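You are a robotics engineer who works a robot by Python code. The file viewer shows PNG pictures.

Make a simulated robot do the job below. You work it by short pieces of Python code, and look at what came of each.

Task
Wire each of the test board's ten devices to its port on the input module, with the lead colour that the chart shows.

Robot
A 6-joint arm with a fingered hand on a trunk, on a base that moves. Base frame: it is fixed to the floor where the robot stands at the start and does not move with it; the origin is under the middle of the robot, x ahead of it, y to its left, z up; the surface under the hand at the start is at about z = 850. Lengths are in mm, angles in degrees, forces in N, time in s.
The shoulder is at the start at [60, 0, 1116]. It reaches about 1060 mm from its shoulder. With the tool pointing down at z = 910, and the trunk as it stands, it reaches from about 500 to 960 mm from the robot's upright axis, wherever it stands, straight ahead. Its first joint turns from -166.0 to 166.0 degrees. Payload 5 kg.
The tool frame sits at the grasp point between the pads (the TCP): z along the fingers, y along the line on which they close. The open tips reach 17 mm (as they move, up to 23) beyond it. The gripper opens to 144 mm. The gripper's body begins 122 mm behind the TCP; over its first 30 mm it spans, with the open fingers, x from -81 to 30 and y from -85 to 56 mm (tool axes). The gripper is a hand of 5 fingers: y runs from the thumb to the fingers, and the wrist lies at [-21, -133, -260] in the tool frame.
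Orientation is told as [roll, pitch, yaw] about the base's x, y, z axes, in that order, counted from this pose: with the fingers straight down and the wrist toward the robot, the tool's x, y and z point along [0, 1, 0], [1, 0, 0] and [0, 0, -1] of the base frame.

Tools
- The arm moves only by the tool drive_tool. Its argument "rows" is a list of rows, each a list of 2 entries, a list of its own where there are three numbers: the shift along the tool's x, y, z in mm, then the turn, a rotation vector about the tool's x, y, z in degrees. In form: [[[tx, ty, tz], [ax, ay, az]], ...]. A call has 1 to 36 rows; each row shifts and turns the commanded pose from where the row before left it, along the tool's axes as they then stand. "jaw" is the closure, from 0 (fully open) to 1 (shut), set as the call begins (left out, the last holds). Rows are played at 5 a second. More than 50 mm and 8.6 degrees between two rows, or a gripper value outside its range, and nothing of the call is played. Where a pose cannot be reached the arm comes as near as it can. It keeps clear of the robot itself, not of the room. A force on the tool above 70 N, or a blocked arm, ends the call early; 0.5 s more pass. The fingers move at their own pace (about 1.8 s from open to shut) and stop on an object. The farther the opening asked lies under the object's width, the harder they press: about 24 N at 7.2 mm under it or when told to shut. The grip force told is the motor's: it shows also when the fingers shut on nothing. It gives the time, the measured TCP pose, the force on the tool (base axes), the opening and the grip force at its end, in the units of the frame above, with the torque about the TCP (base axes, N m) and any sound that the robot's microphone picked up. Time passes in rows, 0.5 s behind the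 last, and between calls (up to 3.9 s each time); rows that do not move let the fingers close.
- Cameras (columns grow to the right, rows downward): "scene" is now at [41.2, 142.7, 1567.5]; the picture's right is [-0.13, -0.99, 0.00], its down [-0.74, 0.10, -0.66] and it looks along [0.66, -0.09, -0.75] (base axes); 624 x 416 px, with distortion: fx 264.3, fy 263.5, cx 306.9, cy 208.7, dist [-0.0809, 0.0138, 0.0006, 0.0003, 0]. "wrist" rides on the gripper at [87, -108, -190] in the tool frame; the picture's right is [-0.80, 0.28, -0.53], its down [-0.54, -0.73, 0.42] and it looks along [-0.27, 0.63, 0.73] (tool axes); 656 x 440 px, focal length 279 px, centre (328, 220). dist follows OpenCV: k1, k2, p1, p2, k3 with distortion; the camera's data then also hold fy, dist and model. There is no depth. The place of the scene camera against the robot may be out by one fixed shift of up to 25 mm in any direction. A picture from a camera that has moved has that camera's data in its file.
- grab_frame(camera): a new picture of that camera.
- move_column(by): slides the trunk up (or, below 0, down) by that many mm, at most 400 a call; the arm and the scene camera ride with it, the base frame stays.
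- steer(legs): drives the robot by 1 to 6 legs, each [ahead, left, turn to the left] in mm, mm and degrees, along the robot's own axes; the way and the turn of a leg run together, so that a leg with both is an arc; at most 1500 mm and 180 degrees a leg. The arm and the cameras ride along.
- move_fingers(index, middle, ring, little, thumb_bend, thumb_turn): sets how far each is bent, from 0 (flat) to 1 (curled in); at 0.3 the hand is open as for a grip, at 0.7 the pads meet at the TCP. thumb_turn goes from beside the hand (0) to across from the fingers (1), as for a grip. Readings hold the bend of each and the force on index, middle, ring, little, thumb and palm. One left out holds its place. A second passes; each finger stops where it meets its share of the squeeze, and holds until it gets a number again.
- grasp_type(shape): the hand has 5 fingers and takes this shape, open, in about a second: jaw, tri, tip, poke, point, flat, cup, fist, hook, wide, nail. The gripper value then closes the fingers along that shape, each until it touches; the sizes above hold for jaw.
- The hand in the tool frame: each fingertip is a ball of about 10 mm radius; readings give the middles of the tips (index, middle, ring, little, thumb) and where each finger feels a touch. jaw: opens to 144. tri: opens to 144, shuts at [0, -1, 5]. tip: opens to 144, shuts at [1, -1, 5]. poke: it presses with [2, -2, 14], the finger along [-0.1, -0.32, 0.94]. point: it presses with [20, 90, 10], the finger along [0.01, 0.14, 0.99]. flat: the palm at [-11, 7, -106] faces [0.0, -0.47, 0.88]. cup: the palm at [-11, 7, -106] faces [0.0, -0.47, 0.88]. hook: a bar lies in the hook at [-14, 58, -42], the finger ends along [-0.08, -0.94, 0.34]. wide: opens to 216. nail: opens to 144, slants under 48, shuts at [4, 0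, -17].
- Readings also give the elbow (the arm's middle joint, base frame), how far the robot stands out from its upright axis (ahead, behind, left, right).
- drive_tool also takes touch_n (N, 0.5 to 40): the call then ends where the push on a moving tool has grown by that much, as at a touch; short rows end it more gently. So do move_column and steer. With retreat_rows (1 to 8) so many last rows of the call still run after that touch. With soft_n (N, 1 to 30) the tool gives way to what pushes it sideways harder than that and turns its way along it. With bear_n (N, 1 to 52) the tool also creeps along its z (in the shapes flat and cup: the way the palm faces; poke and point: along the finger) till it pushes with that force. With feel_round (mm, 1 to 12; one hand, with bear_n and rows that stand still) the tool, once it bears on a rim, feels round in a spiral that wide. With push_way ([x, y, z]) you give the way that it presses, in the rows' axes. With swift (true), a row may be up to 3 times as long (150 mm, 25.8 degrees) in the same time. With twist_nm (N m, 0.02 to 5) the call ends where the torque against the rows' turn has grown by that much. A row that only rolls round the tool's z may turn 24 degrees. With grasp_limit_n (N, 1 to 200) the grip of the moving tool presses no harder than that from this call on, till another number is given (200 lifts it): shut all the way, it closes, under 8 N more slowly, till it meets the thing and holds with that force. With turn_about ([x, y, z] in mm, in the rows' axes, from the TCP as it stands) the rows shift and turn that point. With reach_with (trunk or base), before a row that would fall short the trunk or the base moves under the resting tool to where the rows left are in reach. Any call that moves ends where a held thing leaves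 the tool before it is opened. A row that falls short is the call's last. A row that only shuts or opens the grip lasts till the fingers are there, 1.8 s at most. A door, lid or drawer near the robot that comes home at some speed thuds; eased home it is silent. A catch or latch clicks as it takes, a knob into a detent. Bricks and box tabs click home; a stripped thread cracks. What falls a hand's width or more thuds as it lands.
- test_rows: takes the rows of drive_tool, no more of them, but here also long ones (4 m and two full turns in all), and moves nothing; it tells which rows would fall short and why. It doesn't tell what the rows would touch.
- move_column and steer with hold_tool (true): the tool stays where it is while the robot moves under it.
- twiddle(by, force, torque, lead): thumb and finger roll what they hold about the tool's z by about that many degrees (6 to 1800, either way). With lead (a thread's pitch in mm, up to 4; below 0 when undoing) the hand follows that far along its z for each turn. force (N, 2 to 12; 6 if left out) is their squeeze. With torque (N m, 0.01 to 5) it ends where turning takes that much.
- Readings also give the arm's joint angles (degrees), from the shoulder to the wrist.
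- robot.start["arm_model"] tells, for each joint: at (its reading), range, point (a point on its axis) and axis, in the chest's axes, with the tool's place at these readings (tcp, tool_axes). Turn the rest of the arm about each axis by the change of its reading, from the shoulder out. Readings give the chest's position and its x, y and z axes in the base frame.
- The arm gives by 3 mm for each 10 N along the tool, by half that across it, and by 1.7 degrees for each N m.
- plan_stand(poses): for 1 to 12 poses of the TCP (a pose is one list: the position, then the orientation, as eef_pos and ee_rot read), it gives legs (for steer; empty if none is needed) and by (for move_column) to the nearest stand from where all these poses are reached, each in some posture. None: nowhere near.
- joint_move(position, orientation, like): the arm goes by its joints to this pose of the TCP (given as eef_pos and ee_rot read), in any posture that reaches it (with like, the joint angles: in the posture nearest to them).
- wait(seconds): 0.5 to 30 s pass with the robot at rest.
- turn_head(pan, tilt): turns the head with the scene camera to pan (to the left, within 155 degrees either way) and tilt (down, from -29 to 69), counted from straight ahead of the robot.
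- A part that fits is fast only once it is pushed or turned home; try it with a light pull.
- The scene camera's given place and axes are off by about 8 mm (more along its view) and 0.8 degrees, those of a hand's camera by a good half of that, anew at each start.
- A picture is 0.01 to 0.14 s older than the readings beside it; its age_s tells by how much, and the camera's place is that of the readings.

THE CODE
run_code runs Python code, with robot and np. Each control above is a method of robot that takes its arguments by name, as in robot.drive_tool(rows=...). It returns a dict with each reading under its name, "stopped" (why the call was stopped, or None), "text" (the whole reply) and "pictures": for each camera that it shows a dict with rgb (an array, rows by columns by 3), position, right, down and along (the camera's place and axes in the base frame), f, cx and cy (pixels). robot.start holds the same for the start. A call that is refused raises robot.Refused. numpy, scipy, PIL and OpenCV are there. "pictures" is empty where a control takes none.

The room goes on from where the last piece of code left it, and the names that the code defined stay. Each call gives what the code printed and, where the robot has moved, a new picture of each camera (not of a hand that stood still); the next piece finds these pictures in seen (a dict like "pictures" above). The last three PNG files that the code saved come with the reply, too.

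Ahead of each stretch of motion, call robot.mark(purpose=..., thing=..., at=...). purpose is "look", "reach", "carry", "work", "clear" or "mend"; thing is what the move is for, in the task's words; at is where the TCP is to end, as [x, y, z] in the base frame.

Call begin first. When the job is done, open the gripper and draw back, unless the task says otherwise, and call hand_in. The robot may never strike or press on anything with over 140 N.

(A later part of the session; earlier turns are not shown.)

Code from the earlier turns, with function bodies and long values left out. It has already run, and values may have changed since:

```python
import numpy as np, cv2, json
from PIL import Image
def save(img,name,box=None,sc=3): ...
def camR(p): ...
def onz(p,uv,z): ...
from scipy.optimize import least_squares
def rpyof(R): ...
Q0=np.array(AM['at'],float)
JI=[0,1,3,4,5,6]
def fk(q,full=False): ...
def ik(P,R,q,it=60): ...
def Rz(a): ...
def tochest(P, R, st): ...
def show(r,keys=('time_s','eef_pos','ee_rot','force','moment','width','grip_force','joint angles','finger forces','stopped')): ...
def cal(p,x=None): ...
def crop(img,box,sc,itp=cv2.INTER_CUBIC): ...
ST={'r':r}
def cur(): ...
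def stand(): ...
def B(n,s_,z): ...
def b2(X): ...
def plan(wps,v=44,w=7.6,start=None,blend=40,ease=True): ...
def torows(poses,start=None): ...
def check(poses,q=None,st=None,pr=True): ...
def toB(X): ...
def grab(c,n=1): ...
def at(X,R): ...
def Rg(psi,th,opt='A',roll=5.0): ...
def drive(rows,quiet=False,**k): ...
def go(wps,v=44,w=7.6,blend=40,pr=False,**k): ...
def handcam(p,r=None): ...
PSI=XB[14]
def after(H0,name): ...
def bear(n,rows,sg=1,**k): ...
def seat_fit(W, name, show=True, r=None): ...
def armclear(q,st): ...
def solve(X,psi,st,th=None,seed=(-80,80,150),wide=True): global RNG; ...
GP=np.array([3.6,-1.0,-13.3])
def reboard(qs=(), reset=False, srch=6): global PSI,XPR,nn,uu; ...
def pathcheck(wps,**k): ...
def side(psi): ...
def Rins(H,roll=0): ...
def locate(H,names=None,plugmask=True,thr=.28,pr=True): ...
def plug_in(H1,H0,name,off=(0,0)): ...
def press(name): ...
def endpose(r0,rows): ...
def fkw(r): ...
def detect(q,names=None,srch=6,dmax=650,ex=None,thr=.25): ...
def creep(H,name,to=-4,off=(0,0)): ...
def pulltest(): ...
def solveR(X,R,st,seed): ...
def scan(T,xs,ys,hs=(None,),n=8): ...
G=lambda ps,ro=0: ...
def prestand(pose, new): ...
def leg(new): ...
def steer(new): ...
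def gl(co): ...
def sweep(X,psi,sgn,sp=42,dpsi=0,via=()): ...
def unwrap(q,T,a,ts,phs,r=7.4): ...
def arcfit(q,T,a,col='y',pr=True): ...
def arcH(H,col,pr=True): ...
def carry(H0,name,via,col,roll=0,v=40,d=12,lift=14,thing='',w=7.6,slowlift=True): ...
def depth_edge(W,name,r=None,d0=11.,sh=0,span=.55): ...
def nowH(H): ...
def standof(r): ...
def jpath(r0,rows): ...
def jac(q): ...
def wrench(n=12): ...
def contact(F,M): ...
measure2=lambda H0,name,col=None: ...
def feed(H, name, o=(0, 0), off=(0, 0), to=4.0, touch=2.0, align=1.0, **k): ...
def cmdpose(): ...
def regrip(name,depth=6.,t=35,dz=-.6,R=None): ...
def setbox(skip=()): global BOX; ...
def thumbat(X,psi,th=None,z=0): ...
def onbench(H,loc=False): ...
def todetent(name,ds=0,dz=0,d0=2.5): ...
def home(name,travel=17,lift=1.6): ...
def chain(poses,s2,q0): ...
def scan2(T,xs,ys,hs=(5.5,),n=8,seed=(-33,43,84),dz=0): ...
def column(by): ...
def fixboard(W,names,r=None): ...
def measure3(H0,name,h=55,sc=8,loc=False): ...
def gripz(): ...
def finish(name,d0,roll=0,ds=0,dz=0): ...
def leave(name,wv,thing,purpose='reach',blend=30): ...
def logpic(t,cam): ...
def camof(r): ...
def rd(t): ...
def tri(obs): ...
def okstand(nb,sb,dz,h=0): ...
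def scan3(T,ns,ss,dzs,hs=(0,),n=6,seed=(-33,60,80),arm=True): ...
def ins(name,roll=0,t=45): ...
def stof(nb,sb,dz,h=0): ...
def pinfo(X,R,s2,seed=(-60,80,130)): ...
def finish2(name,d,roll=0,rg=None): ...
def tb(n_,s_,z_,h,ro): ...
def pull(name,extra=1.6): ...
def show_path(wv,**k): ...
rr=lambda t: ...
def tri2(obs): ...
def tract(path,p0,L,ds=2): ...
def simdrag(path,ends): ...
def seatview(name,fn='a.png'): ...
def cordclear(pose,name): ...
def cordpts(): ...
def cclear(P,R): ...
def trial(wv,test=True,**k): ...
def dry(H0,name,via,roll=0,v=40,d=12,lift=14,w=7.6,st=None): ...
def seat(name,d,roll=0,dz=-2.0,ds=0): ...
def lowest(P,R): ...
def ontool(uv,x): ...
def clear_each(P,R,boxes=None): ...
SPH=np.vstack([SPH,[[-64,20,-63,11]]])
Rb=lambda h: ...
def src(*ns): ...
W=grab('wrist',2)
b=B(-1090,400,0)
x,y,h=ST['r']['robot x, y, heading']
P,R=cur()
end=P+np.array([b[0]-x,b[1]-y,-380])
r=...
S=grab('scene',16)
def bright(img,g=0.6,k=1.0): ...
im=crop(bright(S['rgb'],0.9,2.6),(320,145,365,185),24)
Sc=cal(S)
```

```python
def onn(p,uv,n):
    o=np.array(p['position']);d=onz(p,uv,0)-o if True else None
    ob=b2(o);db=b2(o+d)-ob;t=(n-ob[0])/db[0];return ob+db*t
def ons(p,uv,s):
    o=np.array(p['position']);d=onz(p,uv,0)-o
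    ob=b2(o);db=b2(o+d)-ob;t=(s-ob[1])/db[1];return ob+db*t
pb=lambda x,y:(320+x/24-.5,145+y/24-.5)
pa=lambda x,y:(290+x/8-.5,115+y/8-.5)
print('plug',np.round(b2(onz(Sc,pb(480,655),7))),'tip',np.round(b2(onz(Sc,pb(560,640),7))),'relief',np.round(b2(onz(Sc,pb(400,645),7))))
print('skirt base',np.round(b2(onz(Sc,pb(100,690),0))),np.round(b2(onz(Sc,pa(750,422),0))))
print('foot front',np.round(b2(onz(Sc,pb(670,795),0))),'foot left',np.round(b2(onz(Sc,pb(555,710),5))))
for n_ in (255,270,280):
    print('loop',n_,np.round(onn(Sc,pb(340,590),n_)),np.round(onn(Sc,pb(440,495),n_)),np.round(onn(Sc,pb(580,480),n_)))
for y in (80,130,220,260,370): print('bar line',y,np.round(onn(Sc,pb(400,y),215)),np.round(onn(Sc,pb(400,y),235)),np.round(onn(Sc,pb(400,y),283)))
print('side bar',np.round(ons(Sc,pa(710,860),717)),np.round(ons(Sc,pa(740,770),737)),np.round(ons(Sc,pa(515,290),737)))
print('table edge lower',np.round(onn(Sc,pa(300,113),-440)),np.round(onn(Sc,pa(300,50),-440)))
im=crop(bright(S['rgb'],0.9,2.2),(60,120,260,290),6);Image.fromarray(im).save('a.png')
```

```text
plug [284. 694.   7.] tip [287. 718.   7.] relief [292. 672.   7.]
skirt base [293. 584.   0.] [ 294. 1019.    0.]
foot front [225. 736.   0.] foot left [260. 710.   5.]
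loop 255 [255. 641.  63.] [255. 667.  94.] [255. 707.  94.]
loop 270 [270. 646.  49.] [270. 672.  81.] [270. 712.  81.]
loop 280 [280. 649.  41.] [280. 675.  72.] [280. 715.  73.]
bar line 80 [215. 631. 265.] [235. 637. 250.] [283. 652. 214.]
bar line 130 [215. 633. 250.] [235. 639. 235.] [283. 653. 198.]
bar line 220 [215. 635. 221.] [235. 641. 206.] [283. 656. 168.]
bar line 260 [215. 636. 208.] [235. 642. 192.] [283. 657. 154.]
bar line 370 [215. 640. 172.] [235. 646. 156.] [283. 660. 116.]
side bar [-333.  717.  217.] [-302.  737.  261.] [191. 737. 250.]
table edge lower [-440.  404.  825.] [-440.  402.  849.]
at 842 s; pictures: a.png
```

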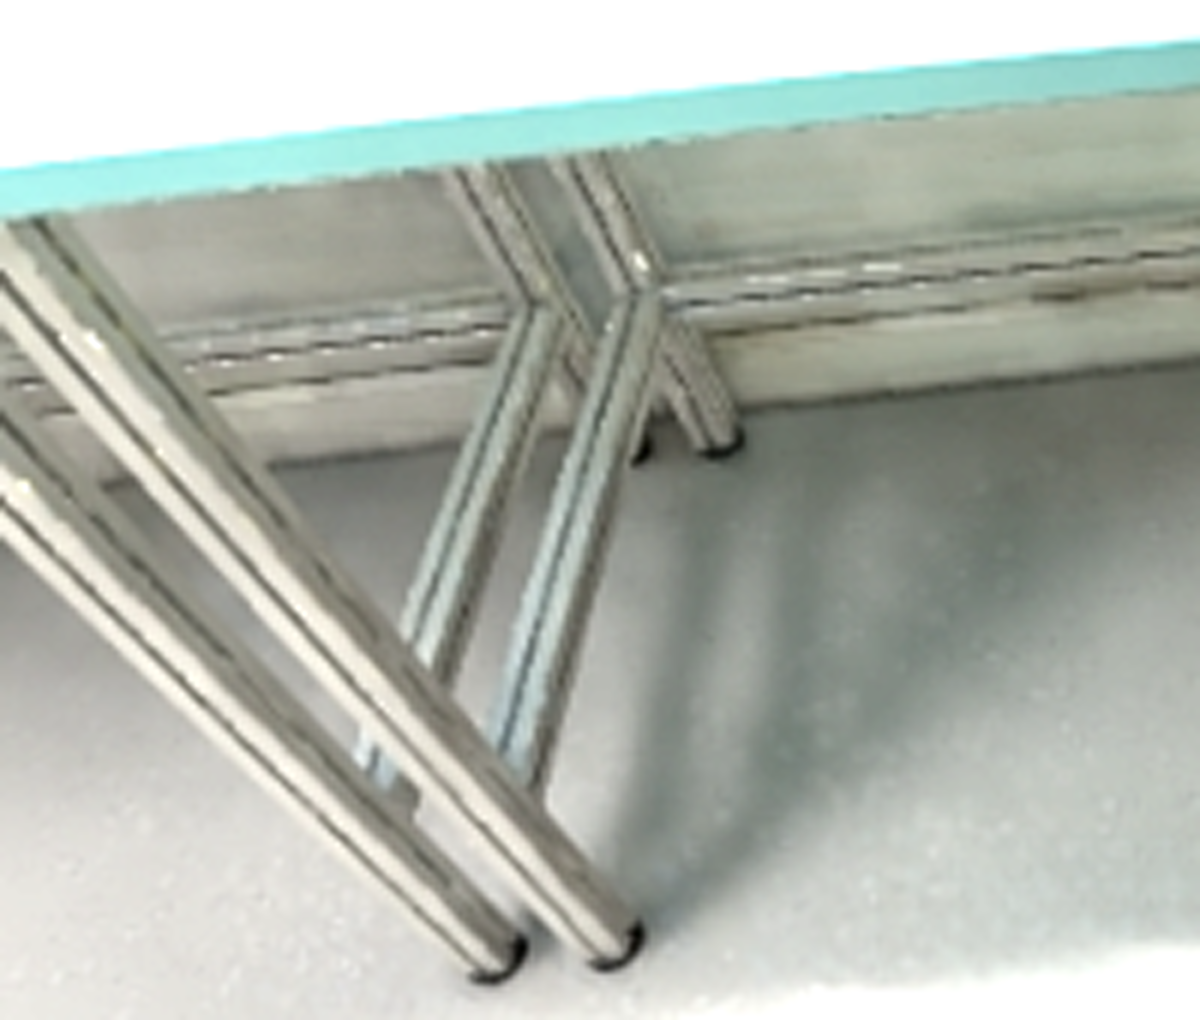

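```python
UB={'top':((-440,-420,780),(280,2000,852)),'rbar':((218,-400,200),(268,757,255)),'rleg':((220,713,0),(270,760,830)),'fleg':((-375,713,0),(-325,760,830)),'sbar':((-370,713,200),(260,760,262)),'wall':((290,-2000,0),(500,2000,3000)),'floor':((-3000,-3000,-100),(3000,3000,0))}
def boxd(X,rad,boxes=None):
    return {k:float((np.linalg.norm(np.maximum(0,np.maximum(np.array(a)-X,X-np.array(b))),axis=1)-rad).min()) for k,(a,b) in (boxes or UB).items()}
def armsph(q,st):
    p,r_,pts,axs=fk(q,True);M=Rz(st[2]);Wd=lambda x:M@x+np.array([st[0],st[1],st[3]]);Sh,E,A,B5,B6=[Wd(pts[i]) for i in(1,2,3,4,5)]
    S_=[(A+(B5-A)*t,55) for t in(0,.3,.6,.85,1)]+[(B6,52),((B5+B6)/2,55),(E,85),((Sh+E)/2,70),(Sh,90)]
    return toB(np.array([a for a,_ in S_])),np.array([b for _,b in S_])
def uclear(P,R,q=None,st=None,sph=None):
    sph=SPH if sph is None else sph
    d=boxd(toB(P+sph[:,:3]@R.T),sph[:,3])
    if q is not None:
        d2=boxd(*armsph(q,st or stand()));d.update({'a_'+k:v for k,v in d2.items()})
    return d
def umin(d): k=min(d,key=d.get);return '%s%d'%(k,d[k])
def utrial(wv,test=True,**k):
    pp=plan(wv,**k);o=check(pp);print([umin(uclear(*p,x[0])) for p,x in zip(pp,o)],'\ndq',[int(x[3]) for x in o],'\nsv',[round(x[2],2) for x in o])
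    if test: t=robot.test_rows(rows=torows(pp)[:36]);print(t['text'][:300].split('fingertips')[0])
    return pp,o
print(stand(),b2([*stand()[:2],0]),PSI)
def uinfo(X,R,s2,seed=(-60,80,130)):
    p,r_=tochest(*at(X,R),s2);q=Q0.copy();q[0]=-np.degrees(np.arctan2(p[1],p[0]));q[1]=85;q[3]=60;q[4:]=seed
    q,e,sv=ik(p,r_,q);d=uclear(*at(X,R),q,s2);return '%s e %.3f sv %.2f'%(np.round(q[JI]).astype(int).tolist(),e,sv),{k:int(v) for k,v in d.items() if v<70}
for nb,sb in((-610,400),(-580,350)):
  s2=stof(nb,sb,-523)
  for X,h,th in(((272,650,45),-10,60),((272,650,45),-25,60),((272,650,60),-10,70),((60,590,130),-10,55),((60,560,8),-10,22),((60,560,8),-90,22),((60,560,8),90,22)):
    print(nb,sb,X,h,th,*uinfo(B(*X),Rg(PSI+h,th,roll=0),s2,seed=(-46,78,60)))
```

```text
(-214.1, -142.0, np.float64(4.364429138060277), 777.8) [-1083.91   404.98     0.  ] 5.347398878751931
-610 400 (272, 650, 45) -10 60 [7, 118, 2, -108, 46, 172] e 0.370 sv 0.07 {'rbar': 19, 'rleg': -9, 'wall': 5, 'floor': 0, 'a_rbar': 9}
-610 400 (272, 650, 45) -25 60 [3, 118, 10, -102, 62, 166] e 0.259 sv 0.10 {'rbar': -16, 'rleg': 8, 'wall': -3, 'floor': 0, 'a_rbar': 60}
-610 400 (272, 650, 60) -10 70 [7, 118, 5, -125, 51, 172] e 0.513 sv 0.06 {'rbar': 44, 'rleg': -8, 'wall': 6, 'floor': 2, 'a_rbar': 19}
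-610 400 (60, 590, 130) -10 55 [5, 71, 105, -151, 71, 172] e 0.933 sv 0.37 {'sbar': 63, 'a_top': 25}
-610 400 (60, 560, 8) -10 22 [1, 82, 80, -99, 46, 172] e 0.043 sv 0.25 {'floor': 0}
-610 400 (60, 560, 8) -90 22 [3, 115, 2, -57, 121, 149] e 0.210 sv 0.04 {'rbar': -29, 'wall': 42, 'floor': 0, 'a_rbar': 27}
-610 400 (60, 560, 8) 90 22 [30, 84, 73, -74, -40, 79] e 0.000 sv 0.20 {'sbar': -17, 'floor': 0, 'a_sbar': -17}
-580 350 (272, 650, 45) -10 60 [13, 106, 38, -134, 48, 172] e 0.587 sv 0.18 {'rbar': 19, 'rleg': -9, 'wall': 5, 'floor': 0, 'a_floor': 69}
-580 350 (272, 650, 45) -25 60 [7, 118, 2, -103, 59, 166] e 0.205 sv 0.05 {'rbar': -16, 'rleg': 8, 'wall': -3, 'floor': 0, 'a_rbar': -6, 'a_wall': 65}
-580 350 (272, 650, 60) -10 70 [14, 108, 38, -147, 56, 172] e 0.805 sv 0.19 {'rbar': 44, 'rleg': -8, 'wall': 6, 'floor': 2, 'a_floor': 55}
-580 350 (60, 590, 130) -10 55 [13, 71, 109, -161, 74, 172] e 0.964 sv 0.37 {'sbar': 63, 'a_top': 21}
-580 350 (60, 560, 8) -10 22 [7, 80, 86, -109, 45, 172] e 0.164 sv 0.24 {'floor': 0}
-580 350 (60, 560, 8) -90 22 [8, 111, 10, -58, 114, 149] e 0.150 sv 0.09 {'rbar': -29, 'wall': 42, 'floor': 0, 'a_rbar': 4}
-580 350 (60, 560, 8) 90 22 [36, 84, 72, -80, -42, 81] e 0.000 sv 0.21 {'sbar': -17, 'floor': 0, 'a_sbar': -17}
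at 842 s; pictures: none, as the robot has not moved
```

```python
def usol(P,R,s2,n=24,rng=np.random.default_rng(0)):
    p,r_=tochest(P,R,s2);out=[]
    for i in range(n):
        q=Q0.copy();q[0]=-np.degrees(np.arctan2(p[1],p[0]));q[1]=85;q[3]=60;q[4:]=rng.uniform(-150,150,3)
        q,e,sv=ik(p,r_,q,it=80)
        if e<1e-3 and not any(np.abs(q-o[0]).max()<3 for o in out): out.append((q,sv))
    return out
for nb,sb in((-610,400),(-560,350)):
  s2=stof(nb,sb,-523)
  for X,h,th,ro in(((272,650,45),-10,60,0),((272,650,45),-25,60,0),((272,650,60),-10,70,0),((272,650,60),-20,60,20),((60,590,130),-10,55,0),((60,560,8),-10,22,0),((60,560,8),-90,22,0),((60,560,8),90,22,0)):
    P_t,R_t=at(B(*X),Rg(PSI+h,th,roll=ro))
    print(nb,sb,X,h,th,ro,[(np.round(q[JI]).astype(int).tolist(),round(sv,2)) for q,sv in usol(P_t,R_t,s2)])
```

```text
-610 400 (272, 650, 45) -10 60 0 []
-610 400 (272, 650, 45) -25 60 0 []
-610 400 (272, 650, 60) -10 70 0 []
-610 400 (272, 650, 60) -20 60 20 [([8, 104, 32, 98, -40, 41], np.float64(0.12)), ([8, 104, 32, -102, 40, -159], np.float64(0.12))]
-610 400 (60, 590, 130) -10 55 0 [([3, 73, 102, 71, -70, 83], np.float64(0.39)), ([3, 73, 102, -148, 70, -136], np.float64(0.37))]
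-610 400 (60, 560, 8) -10 22 0 [([1, 82, 80, 105, -46, 19], np.float64(0.25))]
-610 400 (60, 560, 8) -90 22 0 []
-610 400 (60, 560, 8) 90 22 0 [([30, 84, 73, 85, 40, -121], np.float64(0.2)), ([30, 84, 73, -74, -40, 79], np.float64(0.2))]
-560 350 (272, 650, 45) -10 60 0 [([13, 103, 44, 69, -51, 56], np.float64(0.22)), ([13, 103, 44, -138, 51, -151], np.float64(0.22))]
-560 350 (272, 650, 45) -25 60 0 []
-560 350 (272, 650, 60) -10 70 0 [([13, 107, 41, -149, 59, -141], np.float64(0.22)), ([13, 107, 42, 63, -59, 70], np.float64(0.22))]
-560 350 (272, 650, 60) -20 60 20 [([13, 95, 52, 77, -39, 61], np.float64(0.2)), ([13, 95, 52, -123, 39, -139], np.float64(0.2))]
-560 350 (60, 590, 130) -10 55 0 [([11, 72, 109, 62, -75, 89], np.float64(0.41)), ([11, 72, 109, -160, 75, -133], np.float64(0.37))]
-560 350 (60, 560, 8) -10 22 0 [([7, 79, 90, 91, -45, 29], np.float64(0.25))]
-560 350 (60, 560, 8) -90 22 0 []
-560 350 (60, 560, 8) 90 22 0 [([37, 83, 76, -77, -43, 77], np.float64(0.22)), ([37, 83, 76, 80, 43, -126], np.float64(0.22))]
at 842 s; pictures: none, as the robot has not moved
```

```python
UB['top']=((-440,-420,790),(280,2000,852))
P,R=cur();print(b2(P+R@GP))
wv=[at(B(-520,560,960),Rg(PSI+12,26,roll=0)),at(B(-520,540,600),Rg(PSI+10,26,roll=0))]
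pp,o=utrial(wv,blend=70)
qa=o[-1][0];st0=stand();st1=(st0[0],st0[1],st0[2],st0[3]-184)
# relative target = pose at the inner stand, carried back to this stand
sI=stof(-560,350,-522,st0[2]-PSI)
XI,RI_=at(B(40,540,150),Rg(PSI-10,55,roll=0))
dl=np.array([sI[0]-st1[0],sI[1]-st1[1],0]);XT=XI-dl
sol=usol(XT,RI_,st1);print([(np.round(q[JI]).astype(int).tolist(),round(sv,2)) for q,sv in sol], b2(XT))
qb=[q for q,sv in sol if q[5]<0][0]
for t in np.linspace(0,1,11):
    q=qa+(qb-qa)*t;p,r_=fk(q);M=Rz(st1[2]);Pw=M@p+np.array([st1[0],st1[1],st1[3]]);print(np.round(b2(Pw)),umin(uclear(Pw,M@r_,q,st1)),np.round(p))
```

```text
[-287.63  596.55  994.65]
n 15 end q [3.0, 8.0, 137.0, -97.0, 35.0, 154.0] max err 0.0002 min sv 0.19 max dq 13.8 qmin [3.0, -16.0, 60.0, -97.0, 35.0, 63.0] qmax [9.0, 20.0, 137.0, -46.0, 75.0, 154.0]
['top130', 'top124', 'top119', 'top113', 'top108', 'top101', 'top84', 'top67', 'top64', 'top65', 'top72', 'top85', 'top84', 'top84', 'top83'] 
dq [7, 11, 9, 8, 7, 8, 7, 6, 7, 8, 9, 11, 12, 13, 6] 
sv [np.float64(0.24), np.float64(0.28), np.float64(0.31), np.float64(0.34), np.float64(0.35), np.float64(0.35), np.float64(0.33), np.float64(0.31), np.float64(0.29), np.float64(0.27), np.float64(0.25), np.float64(0.23), np.float64(0.21), np.float64(0.2), np.float64(0.19)]
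every row is in reach

[([2, 69, 115, 69, -78, 93], np.float64(0.4)), ([2, 69, 115, -154, 78, -131], np.float64(0.37))] [-475.38  597.5   139.42]
[-517.  541.  402.] fleg170 [ 569. -126. -191.]
[-525.  489.  343.] fleg198 [ 561.  -74. -251.]
[-520.  437.  302.] fleg228 [ 564.  -22. -292.]
[-503.  395.  275.] a_top229 [ 580.   20. -319.]
[-477.  371.  257.] a_top222 [ 606.   44. -337.]
[-446.  369.  242.] a_top213 [ 637.   47. -352.]
[-420.  389.  225.] floor194 [ 664.   27. -369.]
[-405.  429.  205.] floor168 [ 679.  -12. -389.]
[-408.  481.  182.] floor144 [ 677.  -65. -412.]
[-431.  540.  159.] floor124 [ 655. -124. -435.]
[-475.  598.  139.] floor112 [ 612. -182. -454.]
at 842 s; pictures: scene, wrist
```

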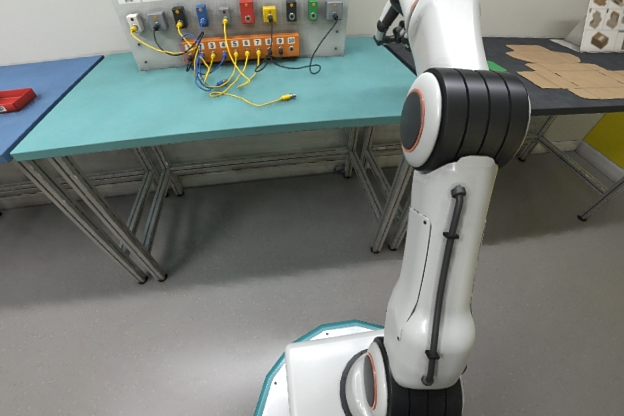

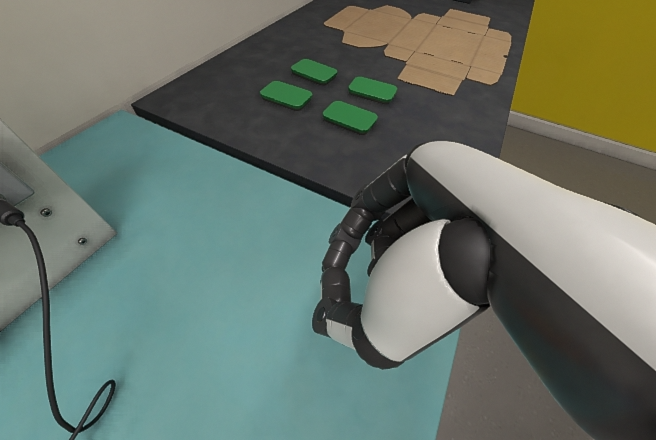

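```python
def fkst(q,st):
    p,r_=fk(q);M=Rz(st[2]);return M@p+np.array([st[0],st[1],st[3]]),M@r_
def pos3(X,q,st):
    def f(x):
        qq=q.copy();qq[[0,1,3]]=x;P_t,R_t=fkst(qq,st);return P_t+R_t@GP-X
    o_=least_squares(f,q[[0,1,3]]);qq=q.copy();qq[[0,1,3]]=o_.x;return qq
q0=np.array(ST['r']['joint angles']);P,R=cur()
path=plan([(B(-525,560,960),R),(B(-525,520,590),R)],start=(P+R@GP,R),blend=70,v=42)
w1=np.array([-8,22,70.]);qs=[];q=q0.copy()
for i,(X,_) in enumerate(path):
    t=(i+1)/len(path);q[4:]=q0[4:]+(w1-q0[4:])*t**1.5;q=pos3(X,q,st0);qs.append(q.copy())
pp=[fkst(q,st0) for q in qs]
for q,p in zip(qs,pp): print(np.round(q[JI]).astype(int).tolist(),np.round(b2(p[0])),umin(uclear(*p,q,st0)),np.round(rpyof(p[1])))
rows=torows(pp);print(max(np.linalg.norm(r_[0]) for r_ in rows),max(np.linalg.norm(r_[1]) for r_ in rows))
print(robot.test_rows(rows=rows)['text'][:300].split('fingertips')[0])
qa=qs[-1]
for t in np.linspace(0,1,6):
    q=qa+(qb-qa)*t;Pw,Rw=fkst(q,st1);print(np.round(b2(Pw)),umin(uclear(Pw,Rw,q,st1)))
```

```text
[9, 22, 58, -45, 77, 61] [-306.  593.  978.] top130 [ 29.   4. -73.]
[10, 15, 67, -44, 75, 61] [-345.  586.  972.] top124 [ 28.   5. -73.]
[10, 8, 76, -43, 73, 61] [-383.  580.  967.] top118 [ 27.   6. -73.]
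[11, 1, 85, -41, 71, 62] [-422.  574.  961.] top112 [ 27.   7. -72.]
[12, -6, 93, -39, 68, 62] [-461.  568.  955.] top107 [ 28.   7. -72.]
[13, -12, 102, -37, 65, 63] [-496.  561.  940.] top104 [ 29.   8. -71.]
[13, -15, 109, -35, 62, 63] [-518.  555.  908.] top91 [ 28.   9. -71.]
[14, -15, 113, -33, 58, 64] [-523.  549.  869.] top73 [ 27.  11. -70.]
[14, -13, 116, -30, 54, 65] [-523.  545.  830.] top66 [ 26.  13. -70.]
[15, -11, 119, -27, 50, 65] [-523.  540.  791.] top65 [ 25.  15. -70.]
[15, -9, 122, -24, 46, 66] [-524.  535.  752.] top69 [ 24.  17. -70.]
[16, -6, 124, -21, 42, 67] [-524.  531.  712.] top79 [ 24.  20. -70.]
[16, -2, 126, -18, 37, 67] [-524.  526.  673.] top83 [ 23.  22. -71.]
[16, 2, 127, -15, 32, 68] [-524.  521.  634.] top65 [ 23.  24. -71.]
[16, 7, 128, -12, 27, 69] [-524.  516.  595.] top60 [ 22.  26. -72.]
[17, 8, 130, -8, 22, 70] [-524.  514.  577.] top65 [ 24.  27. -73.]
39.89485652311586 2.412837748378452
every row is in reach

[-524.  514.  393.] top165
[-456.  502.  346.] fleg142
[-414.  511.  293.] fleg121
[-404.  537.  236.] fleg106
[-426.  569.  182.] fleg108
[-475.  598.  139.] floor112
at 842 s; pictures: scene, wrist
```

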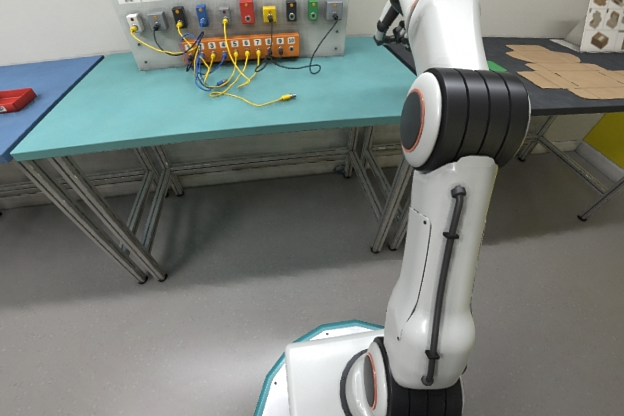

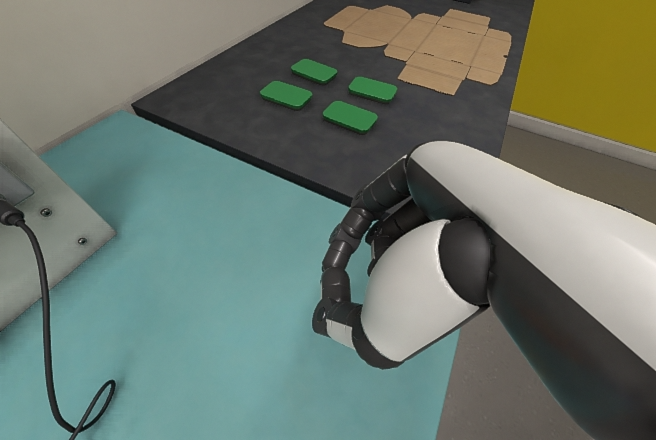

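```python
robot.mark(purpose='mend',thing='blue lead on the floor under the bench',at=XT.tolist())
r=drive(rows,jaw=0.8);print(r['joint angles'],b2(cur()[0]))
if not r['stopped']:
    r=column(r['trunk travel left (down, up)'][0]+1);print(r['trunk travel left (down, up)'],r['joint angles'])
S=grab('scene',12);W=grab('wrist',4)
save(bright(S['rgb'],.9,1.5),'a.png',sc=2);save(bright(W['rgb'],.9,1.3),'b.png',sc=2)
```

```text
t 846.3 rot [24.4, 27.2, -72.7] F [-0.1, -0.6, -0.2] Fm None M [0.01, -0.03, 0.02] w 29.4 g 0.1 ff [0.0, 0.0] stop  []
[16.5, 8.8, 0.0, 129.9, -8.0, 21.3, 70.7] [-522.59  511.46  574.  ]
t 849.1 chest [-215.6, -142.1, 595.3] None [0.2, -1.0, -0.8] [355.5, -194.8, 389.3]
[-1.0, 589.0] [16.4, 9.1, 0.0, 130.0, -8.0, 20.9, 71.0]
at 849 s; pictures: scene, wrist, a.png, b.png
```

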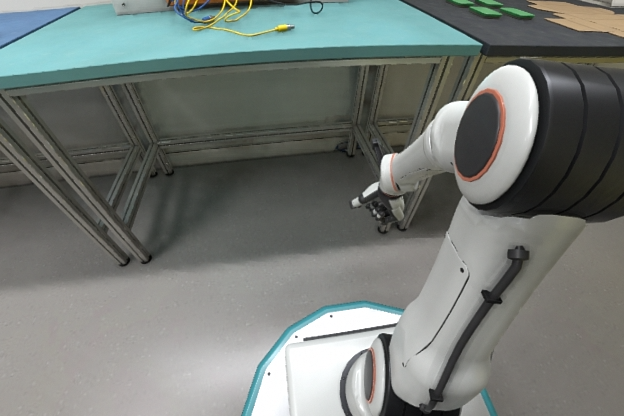

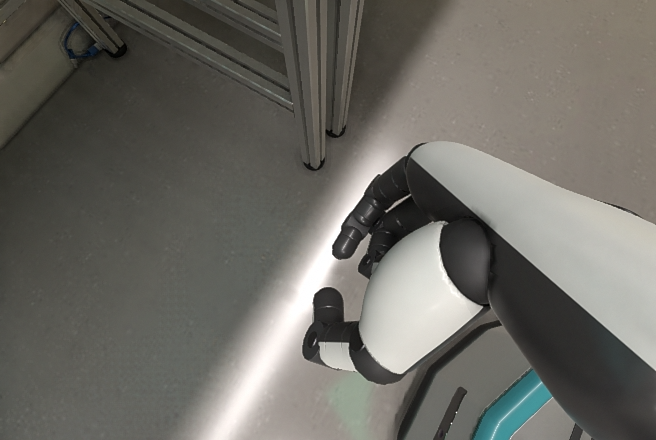

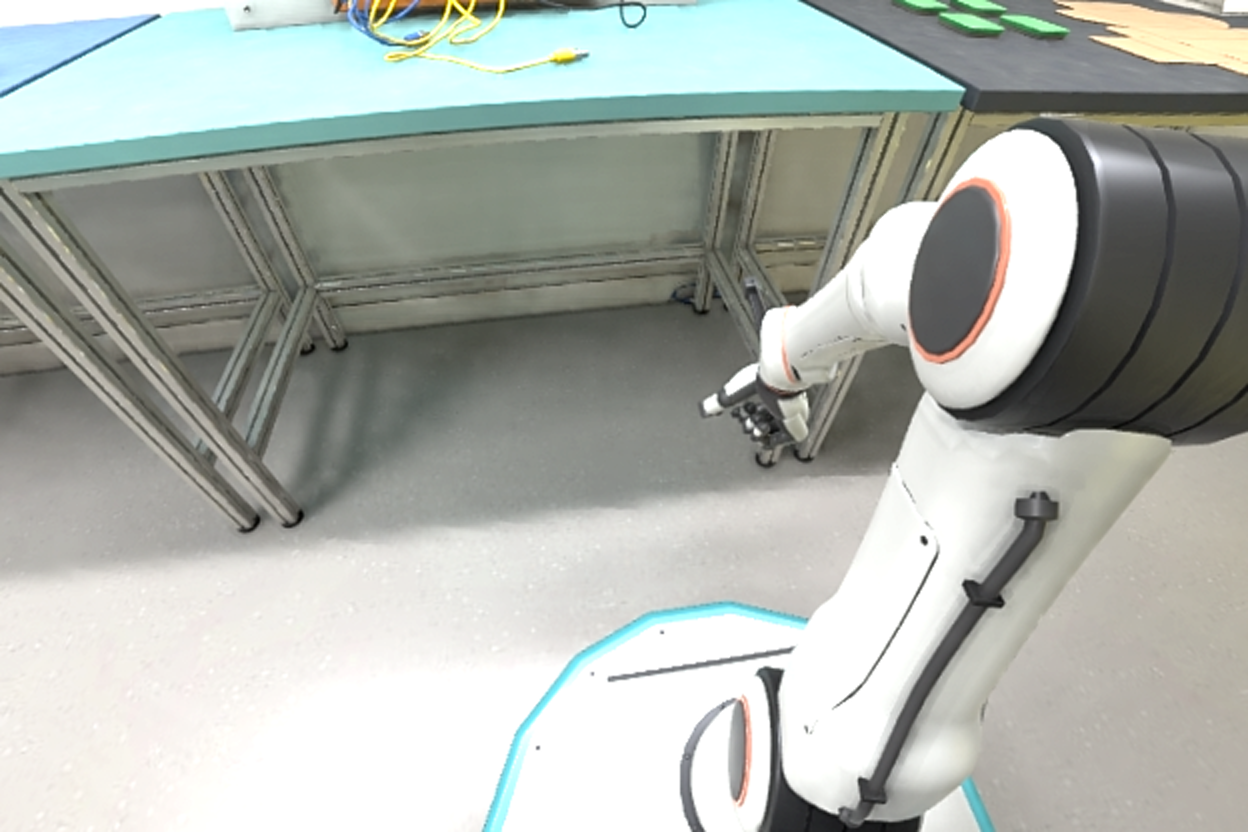

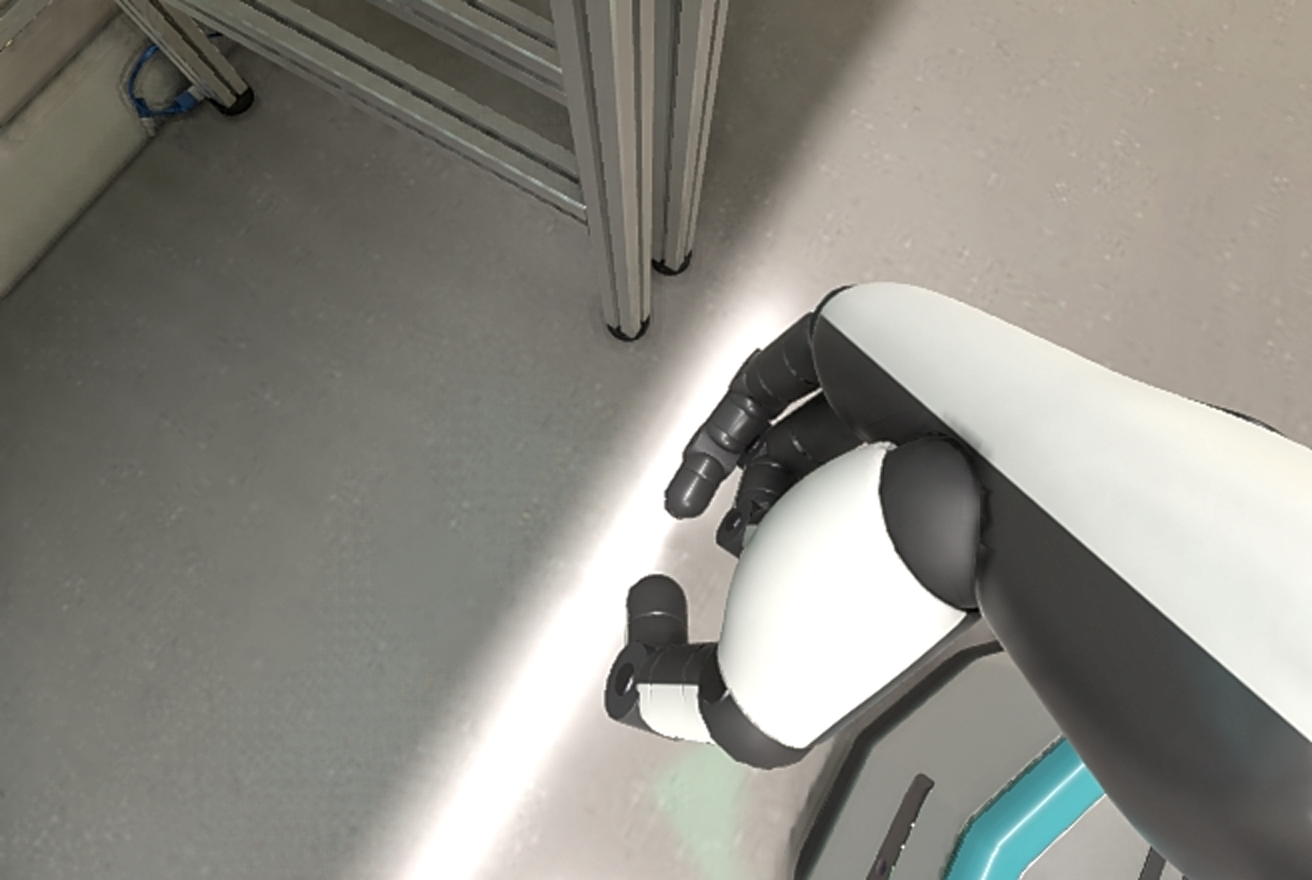

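```python
W=grab('wrist',16);Wc=cal(handcam(W)[0]);OBSU=[(Wc,dict(ST['r']))];SCU=[Sc,cal(S)]
Image.fromarray(crop(bright(W['rgb'],.9,2.2),(50,0,140,80),13)).save('a.png')
Sc2=cal(S);print('upper frame',np.round(onn(Sc2,(312,67),-365)))
```

```text
upper frame [-365.  373.  779.]
at 849 s; pictures: a.png
```

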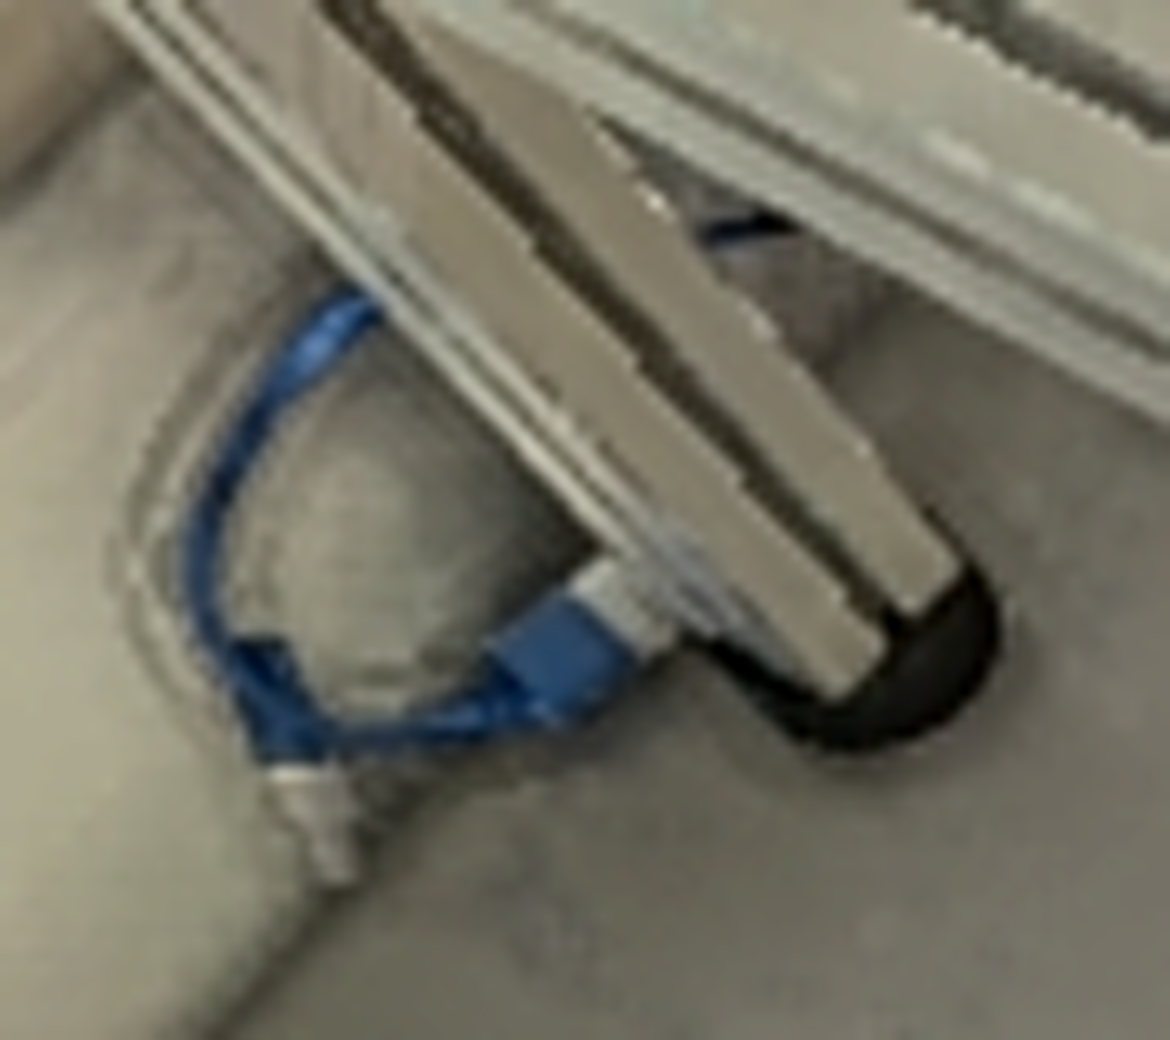

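```python
st1=stand();dl=np.array([sI[0]-st1[0],sI[1]-st1[1],0]);XT=XI-dl
sol=usol(XT,RI_,st1);qb=[q for q,sv in sol if q[5]<0][0];print(np.round(qb))
robot.mark(purpose='mend',thing='blue lead on the floor under the bench',at=XI.tolist())
r=robot.joint_move(position=XT.tolist(),orientation=[float(x) for x in rpyof(RI_)],like=[float(x) for x in qb]);ST['r']=r
show(r);print(r['elbow'],b2(cur()[0]),r['stands out'],stand())
W=grab('wrist',8);S=grab('scene',4)
```

```text
[  2.  69.   0. 115.  69. -78.  93.]
{'time_s': 853.0, 'eef_pos': [408.5, -277.9, 139.8], 'ee_rot': [55.2, 0.2, -94.7], 'force': [-0.4, 0.1, -0.3], 'moment': [-0.01, 0.04, 0.0], 'width': 29.4, 'grip_force': 0.1, 'joint angles': [2.5, 69.1, 0.0, 115.5, 69.3, -77.8, 93.3], 'finger forces': [0.0, 0.0, 0.0, 0.1, 0.1, 0.0], 'stopped': None}
[187.5, -126.4, 683.7] [-476.68  598.32  139.8 ] [621.0, 319.0, 319.0, 319.0] (-215.3, -142.0, np.float64(4.364429138060277), 595.3)
at 853 s; pictures: scene, wrist
```

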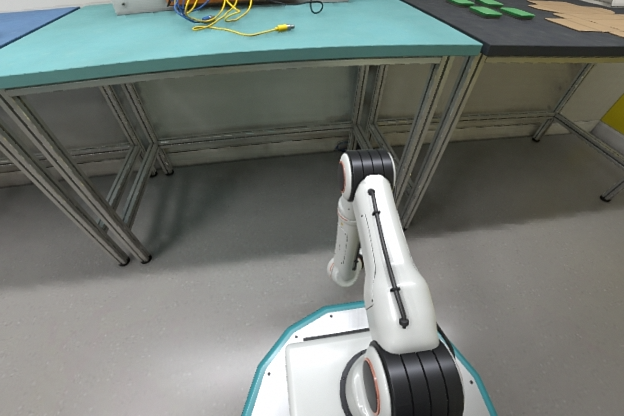

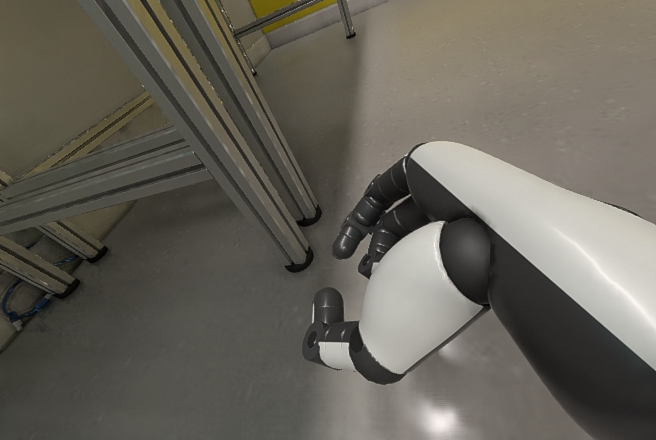

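```python
W=grab('wrist',16);Wc2=cal(handcam(W)[0]);OBSU.append((Wc2,dict(ST['r'])))
Image.fromarray(crop(bright(W['rgb'],.9,2.2),(0,235,115,350),10)).save('a.png')
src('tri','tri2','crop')
```

```text
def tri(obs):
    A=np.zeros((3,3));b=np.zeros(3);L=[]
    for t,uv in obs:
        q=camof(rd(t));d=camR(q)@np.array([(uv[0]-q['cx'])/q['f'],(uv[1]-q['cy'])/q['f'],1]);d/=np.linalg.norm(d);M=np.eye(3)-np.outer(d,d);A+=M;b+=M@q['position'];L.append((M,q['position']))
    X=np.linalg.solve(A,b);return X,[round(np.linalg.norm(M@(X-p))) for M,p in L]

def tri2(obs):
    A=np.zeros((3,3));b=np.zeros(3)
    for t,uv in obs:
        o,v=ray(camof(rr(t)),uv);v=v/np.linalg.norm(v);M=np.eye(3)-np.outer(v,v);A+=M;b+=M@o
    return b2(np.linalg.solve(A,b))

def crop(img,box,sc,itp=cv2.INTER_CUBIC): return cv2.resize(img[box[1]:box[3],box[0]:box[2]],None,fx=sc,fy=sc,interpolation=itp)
at 853 s; pictures: a.png
```

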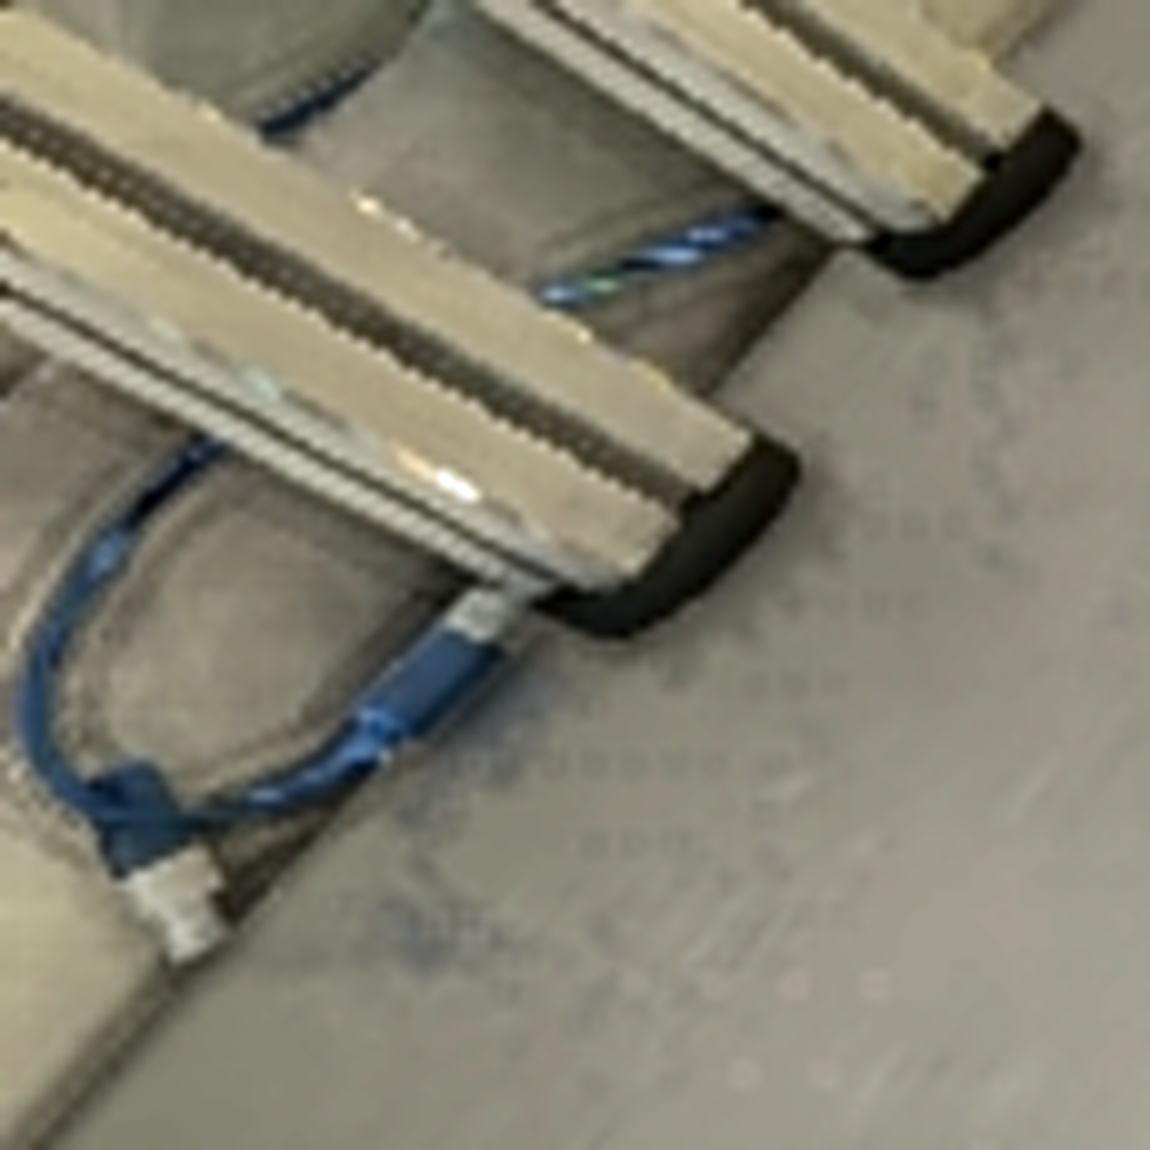

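```python
def triq(obs):
    A=np.zeros((3,3));b=np.zeros(3);L=[]
    for q,uv in obs:
        o=np.array(q['position']);d=onz(q,uv,o[2]-100)-o
        if (camR(q)[:,2]@d)<0: d=-d
        d/=np.linalg.norm(d);M=np.eye(3)-np.outer(d,d);A+=M;b+=M@o;L.append((M,o))
    X=np.linalg.solve(A,b);return np.round(b2(X),1),[round(float(np.linalg.norm(M@(X-p))),1) for M,p in L]
u1=lambda x,y:(50+x/13-.5,y/13-.5);u2=lambda x,y:(x/10-.5,235+y/10-.5)
for nm,a,b_ in(('tipA',(335,878),(192,955)),('collarA',(298,765),(158,865)),('collarB',(600,625),(470,640)),('bodyB end',(520,695),(385,720)),('leg corner',(835,700),(600,590)),('leg corner R',(960,565),(755,435))):
    print(nm,triq([(Wc,u1(*a)),(Wc2,u2(*b_))]),np.round(b2(onz(Wc,u1(*a),7))),np.round(b2(onz(Wc2,u2(*b_),7))))
print('skirt',np.round(b2(onz(Wc,u1(220,1030),0))),np.round(b2(onz(Wc2,u2(40,1140),0))),np.round(b2(onz(Wc2,u2(790,290),0))))
for uv in((200,450),(100,560),(35,700),(80,800),(200,820),(320,775)):
    print(uv,np.round(onn(Wc2,u2(*uv),275)))
for uv in((370,305),(260,410),(200,570),(240,690),(380,740),(450,720)):
    print(uv,np.round(onn(Wc,u1(*uv),275)))
```

```text
tipA (array([293.1, 639.7,   3.8]), [1.4, 1.4]) [289. 638.   7.] [284. 639.   7.]
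collarA (array([293.7, 651.8,  20.6]), [1.6, 1.6]) [313. 654.   7.] [332. 661.   7.]
collarB (array([280.5, 709.9,   9.5]), [1.9, 1.9]) [284. 709.   7.] [286. 713.   7.]
bodyB end (array([280.2, 688.8,  11.6]), [2.0, 2.0]) [287. 688.   7.] [292. 694.   7.]
leg corner (array([221.2, 715.2,  18. ]), [0.8, 0.8]) [234. 720.   7.] [250. 723.   7.]
leg corner R (array([224.2, 755.7,  14.2]), [1.8, 1.8]) [234. 757.   7.] [242. 764.   7.]
skirt [294. 602.   0.] [297. 604.   0.] [303. 820.   0.]
(200, 450) [275. 719.  77.]
(100, 560) [275. 693.  75.]
(35, 700) [275. 667.  65.]
(80, 800) [275. 654.  46.]
(200, 820) [275. 659.  27.]
(320, 775) [275. 675.  15.]
(370, 305) [275. 718.  75.]
(260, 410) [275. 690.  76.]
(200, 570) [275. 662.  66.]
(240, 690) [275. 650.  50.]
(380, 740) [275. 661.  28.]
(450, 720) [275. 673.  22.]
at 853 s; pictures: none, as the robot has not moved
```

```python
UB.update({'rbar':((221,-400,205),(263,757,252)),'rleg':((221,715,0),(262,757,830)),'fleg':((-372,713,0),(-325,760,830)),'top':((-440,-420,779),(280,2000,852)),'wall':((296,-2000,0),(500,2000,3000))})
GT=np.array([3.,-1,0]);att=lambda X,R:(np.array(X,float)-R@GT,R)
for h,th,ro in((-20,60,20),(-20,65,30),(-15,65,30),(-25,65,30),(-25,70,30),(-20,70,40),(-10,70,40)):
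    P_t,R_t=att(B(280,657,58),Rg(PSI+h,th,roll=ro));so=[(q,sv) for q,sv in usol(P_t,R_t,sI,n=12) if q[5]<0]
    d=uclear(P_t,R_t,so[0][0] if so else None,sI)
    print(h,th,ro,[(np.round(q[JI]).astype(int).tolist(),round(float(sv),2)) for q,sv in so],{k:int(v) for k,v in d.items() if v<70})
XI,RI_=att(B(130,525,125),Rg(PSI-18,62,roll=22));XT=XI-dl
pp,o=utrial([(XT,RI_)]);qe=o[-1][0];print('elbow',armsph(qe,stand())[0][7], b2(XT))
for t in np.linspace(0,1,8):
    s2=tuple(np.array(st1)+t*(np.array(sI)-np.array(st1)));print(umin(uclear(XT+dl*t,RI_,qe,s2)),end=' ')
```

```text
-20 60 20 [([13, 94, 53, 76, -39, 62], 0.2)] {'rbar': 23, 'rleg': 0, 'wall': 11, 'floor': 14, 'a_rbar': 54}
-20 65 30 [([14, 94, 56, 64, -35, 81], 0.2)] {'rbar': 46, 'rleg': 3, 'wall': 13, 'floor': 6, 'a_rbar': 66}
-15 65 30 [([16, 93, 58, 51, -33, 87], 0.21)] {'rbar': 51, 'rleg': -3, 'wall': 15, 'floor': 6}
-25 65 30 [([12, 95, 52, 76, -38, 75], 0.2)] {'rbar': 40, 'rleg': 10, 'wall': 10, 'floor': 6, 'a_rbar': 56}
-25 70 30 [([11, 98, 49, 76, -43, 81], 0.21)] {'rbar': 50, 'rleg': 12, 'wall': 10, 'floor': 0, 'a_rbar': 64}
-20 70 40 [([15, 94, 57, 53, -33, 99], 0.2)] {'rbar': 53, 'rleg': 7, 'wall': 15, 'floor': 0}
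-10 70 40 [([20, 93, 59, 27, -30, 113], 0.22)] {'rbar': 57, 'rleg': -6, 'sbar': 54, 'wall': 18, 'floor': 0}
n 5 end q [2.0, 71.0, 103.0, 65.0, -60.0, 103.0] max err 0.0 min sv 0.35 max dq 4.7 qmin [2.0, 69.0, 103.0, 65.0, -75.0, 94.0] qmax [2.0, 71.0, 114.0, 69.0, -60.0, 103.0]
['floor107', 'floor98', 'floor89', 'floor81', 'floor78'] 
dq [2, 4, 4, 4, 1] 
sv [np.float64(0.39), np.float64(0.38), np.float64(0.37), np.float64(0.35), np.float64(0.35)]
every row is in reach

elbow [-678.25  421.35  672.36] [-396.73  579.45  122.17]
floor78 fleg76 a_top53 a_top23 a_top22 a_top22 a_top22 a_top22
at 853 s; pictures: scene, wrist
```

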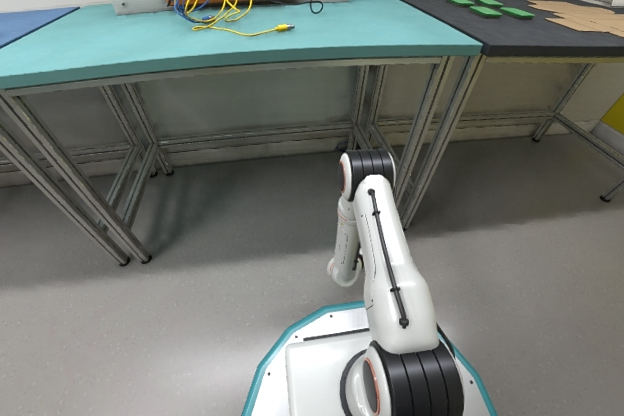

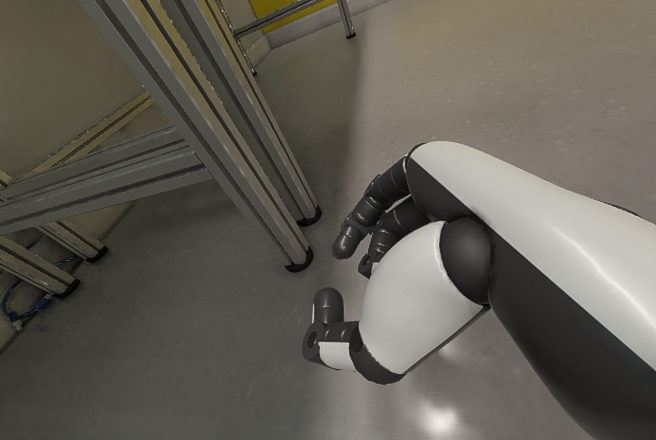

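```python
RP=Rg(PSI-25,63,roll=26)
XI=att(B(160,555,90),RP)[0];XT=XI-dl
pp,o=utrial([(XT,RP)]);qe=o[-1][0];ez=armsph(qe,stand())[0][7];print('elbow',ez, b2(XT))
cl=[uclear(XT+dl*t,RP,qe,tuple(np.array(st1)+t*(np.array(sI)-np.array(st1)))) for t in np.linspace(0,1,12)];print([umin(c) for c in cl])
if ez[2]<645 and min(min(c.values()) for c in cl)>25:
    robot.mark(purpose='mend',thing='blue lead on the floor under the bench',at=XI.tolist())
    r=robot.grasp_type(shape='tip');ST['r']=r;print(r['fingertips'])
    r=go([(XT,RP)],jaw=0.82,v=30);print(r['elbow'],r['fingertips'],r['width'],r['bend'])
```

```text
n 6 end q [3.0, 78.0, 90.0, 71.0, -55.0, 100.0] max err 0.0 min sv 0.32 max dq 5.3 qmin [3.0, 70.0, 90.0, 69.0, -75.0, 94.0] qmax [3.0, 78.0, 113.0, 71.0, -55.0, 100.0]
['floor103', 'floor88', 'floor74', 'floor60', 'floor47', 'floor41'] 
dq [2, 4, 4, 5, 5, 2] 
sv [np.float64(0.4), np.float64(0.38), np.float64(0.37), np.float64(0.35), np.float64(0.33), np.float64(0.32)]
every row is in reach

elbow [-671.96  430.07  629.36] [-366.53  609.12   87.16]
['floor41', 'floor41', 'floor41', 'floor41', 'floor41', 'floor41', 'floor41', 'floor41', 'floor41', 'floor41', 'floor41', 'floor41']
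[[-0.1, 81.5, 3.7], [-12.6, -6.3, -67.4], [-35.6, -10.1, -78.8], [-51.4, -11.7, -87.2], [1.9, -81.2, 3.2]]
t 855.7 rot [63.3, 25.8, -109.5] F [0.6, -0.2, -0.4] Fm None M [0.04, 0.01, 0.0] w 32.0 g 0.0 ff [0.0, 0.0] stop  []
[197.7, -127.4, 628.4] [[1.0, 24.8, 6.0], [-12.6, -6.3, -67.4], [-35.6, -10.1, -78.8], [-51.4, -11.7, -87.2], [-0.5, -27.3, 3.7]] 32.0 [0.61, 0.93, 0.95, 0.96, 0.61, 1.0]
at 856 s; pictures: scene, wrist
```

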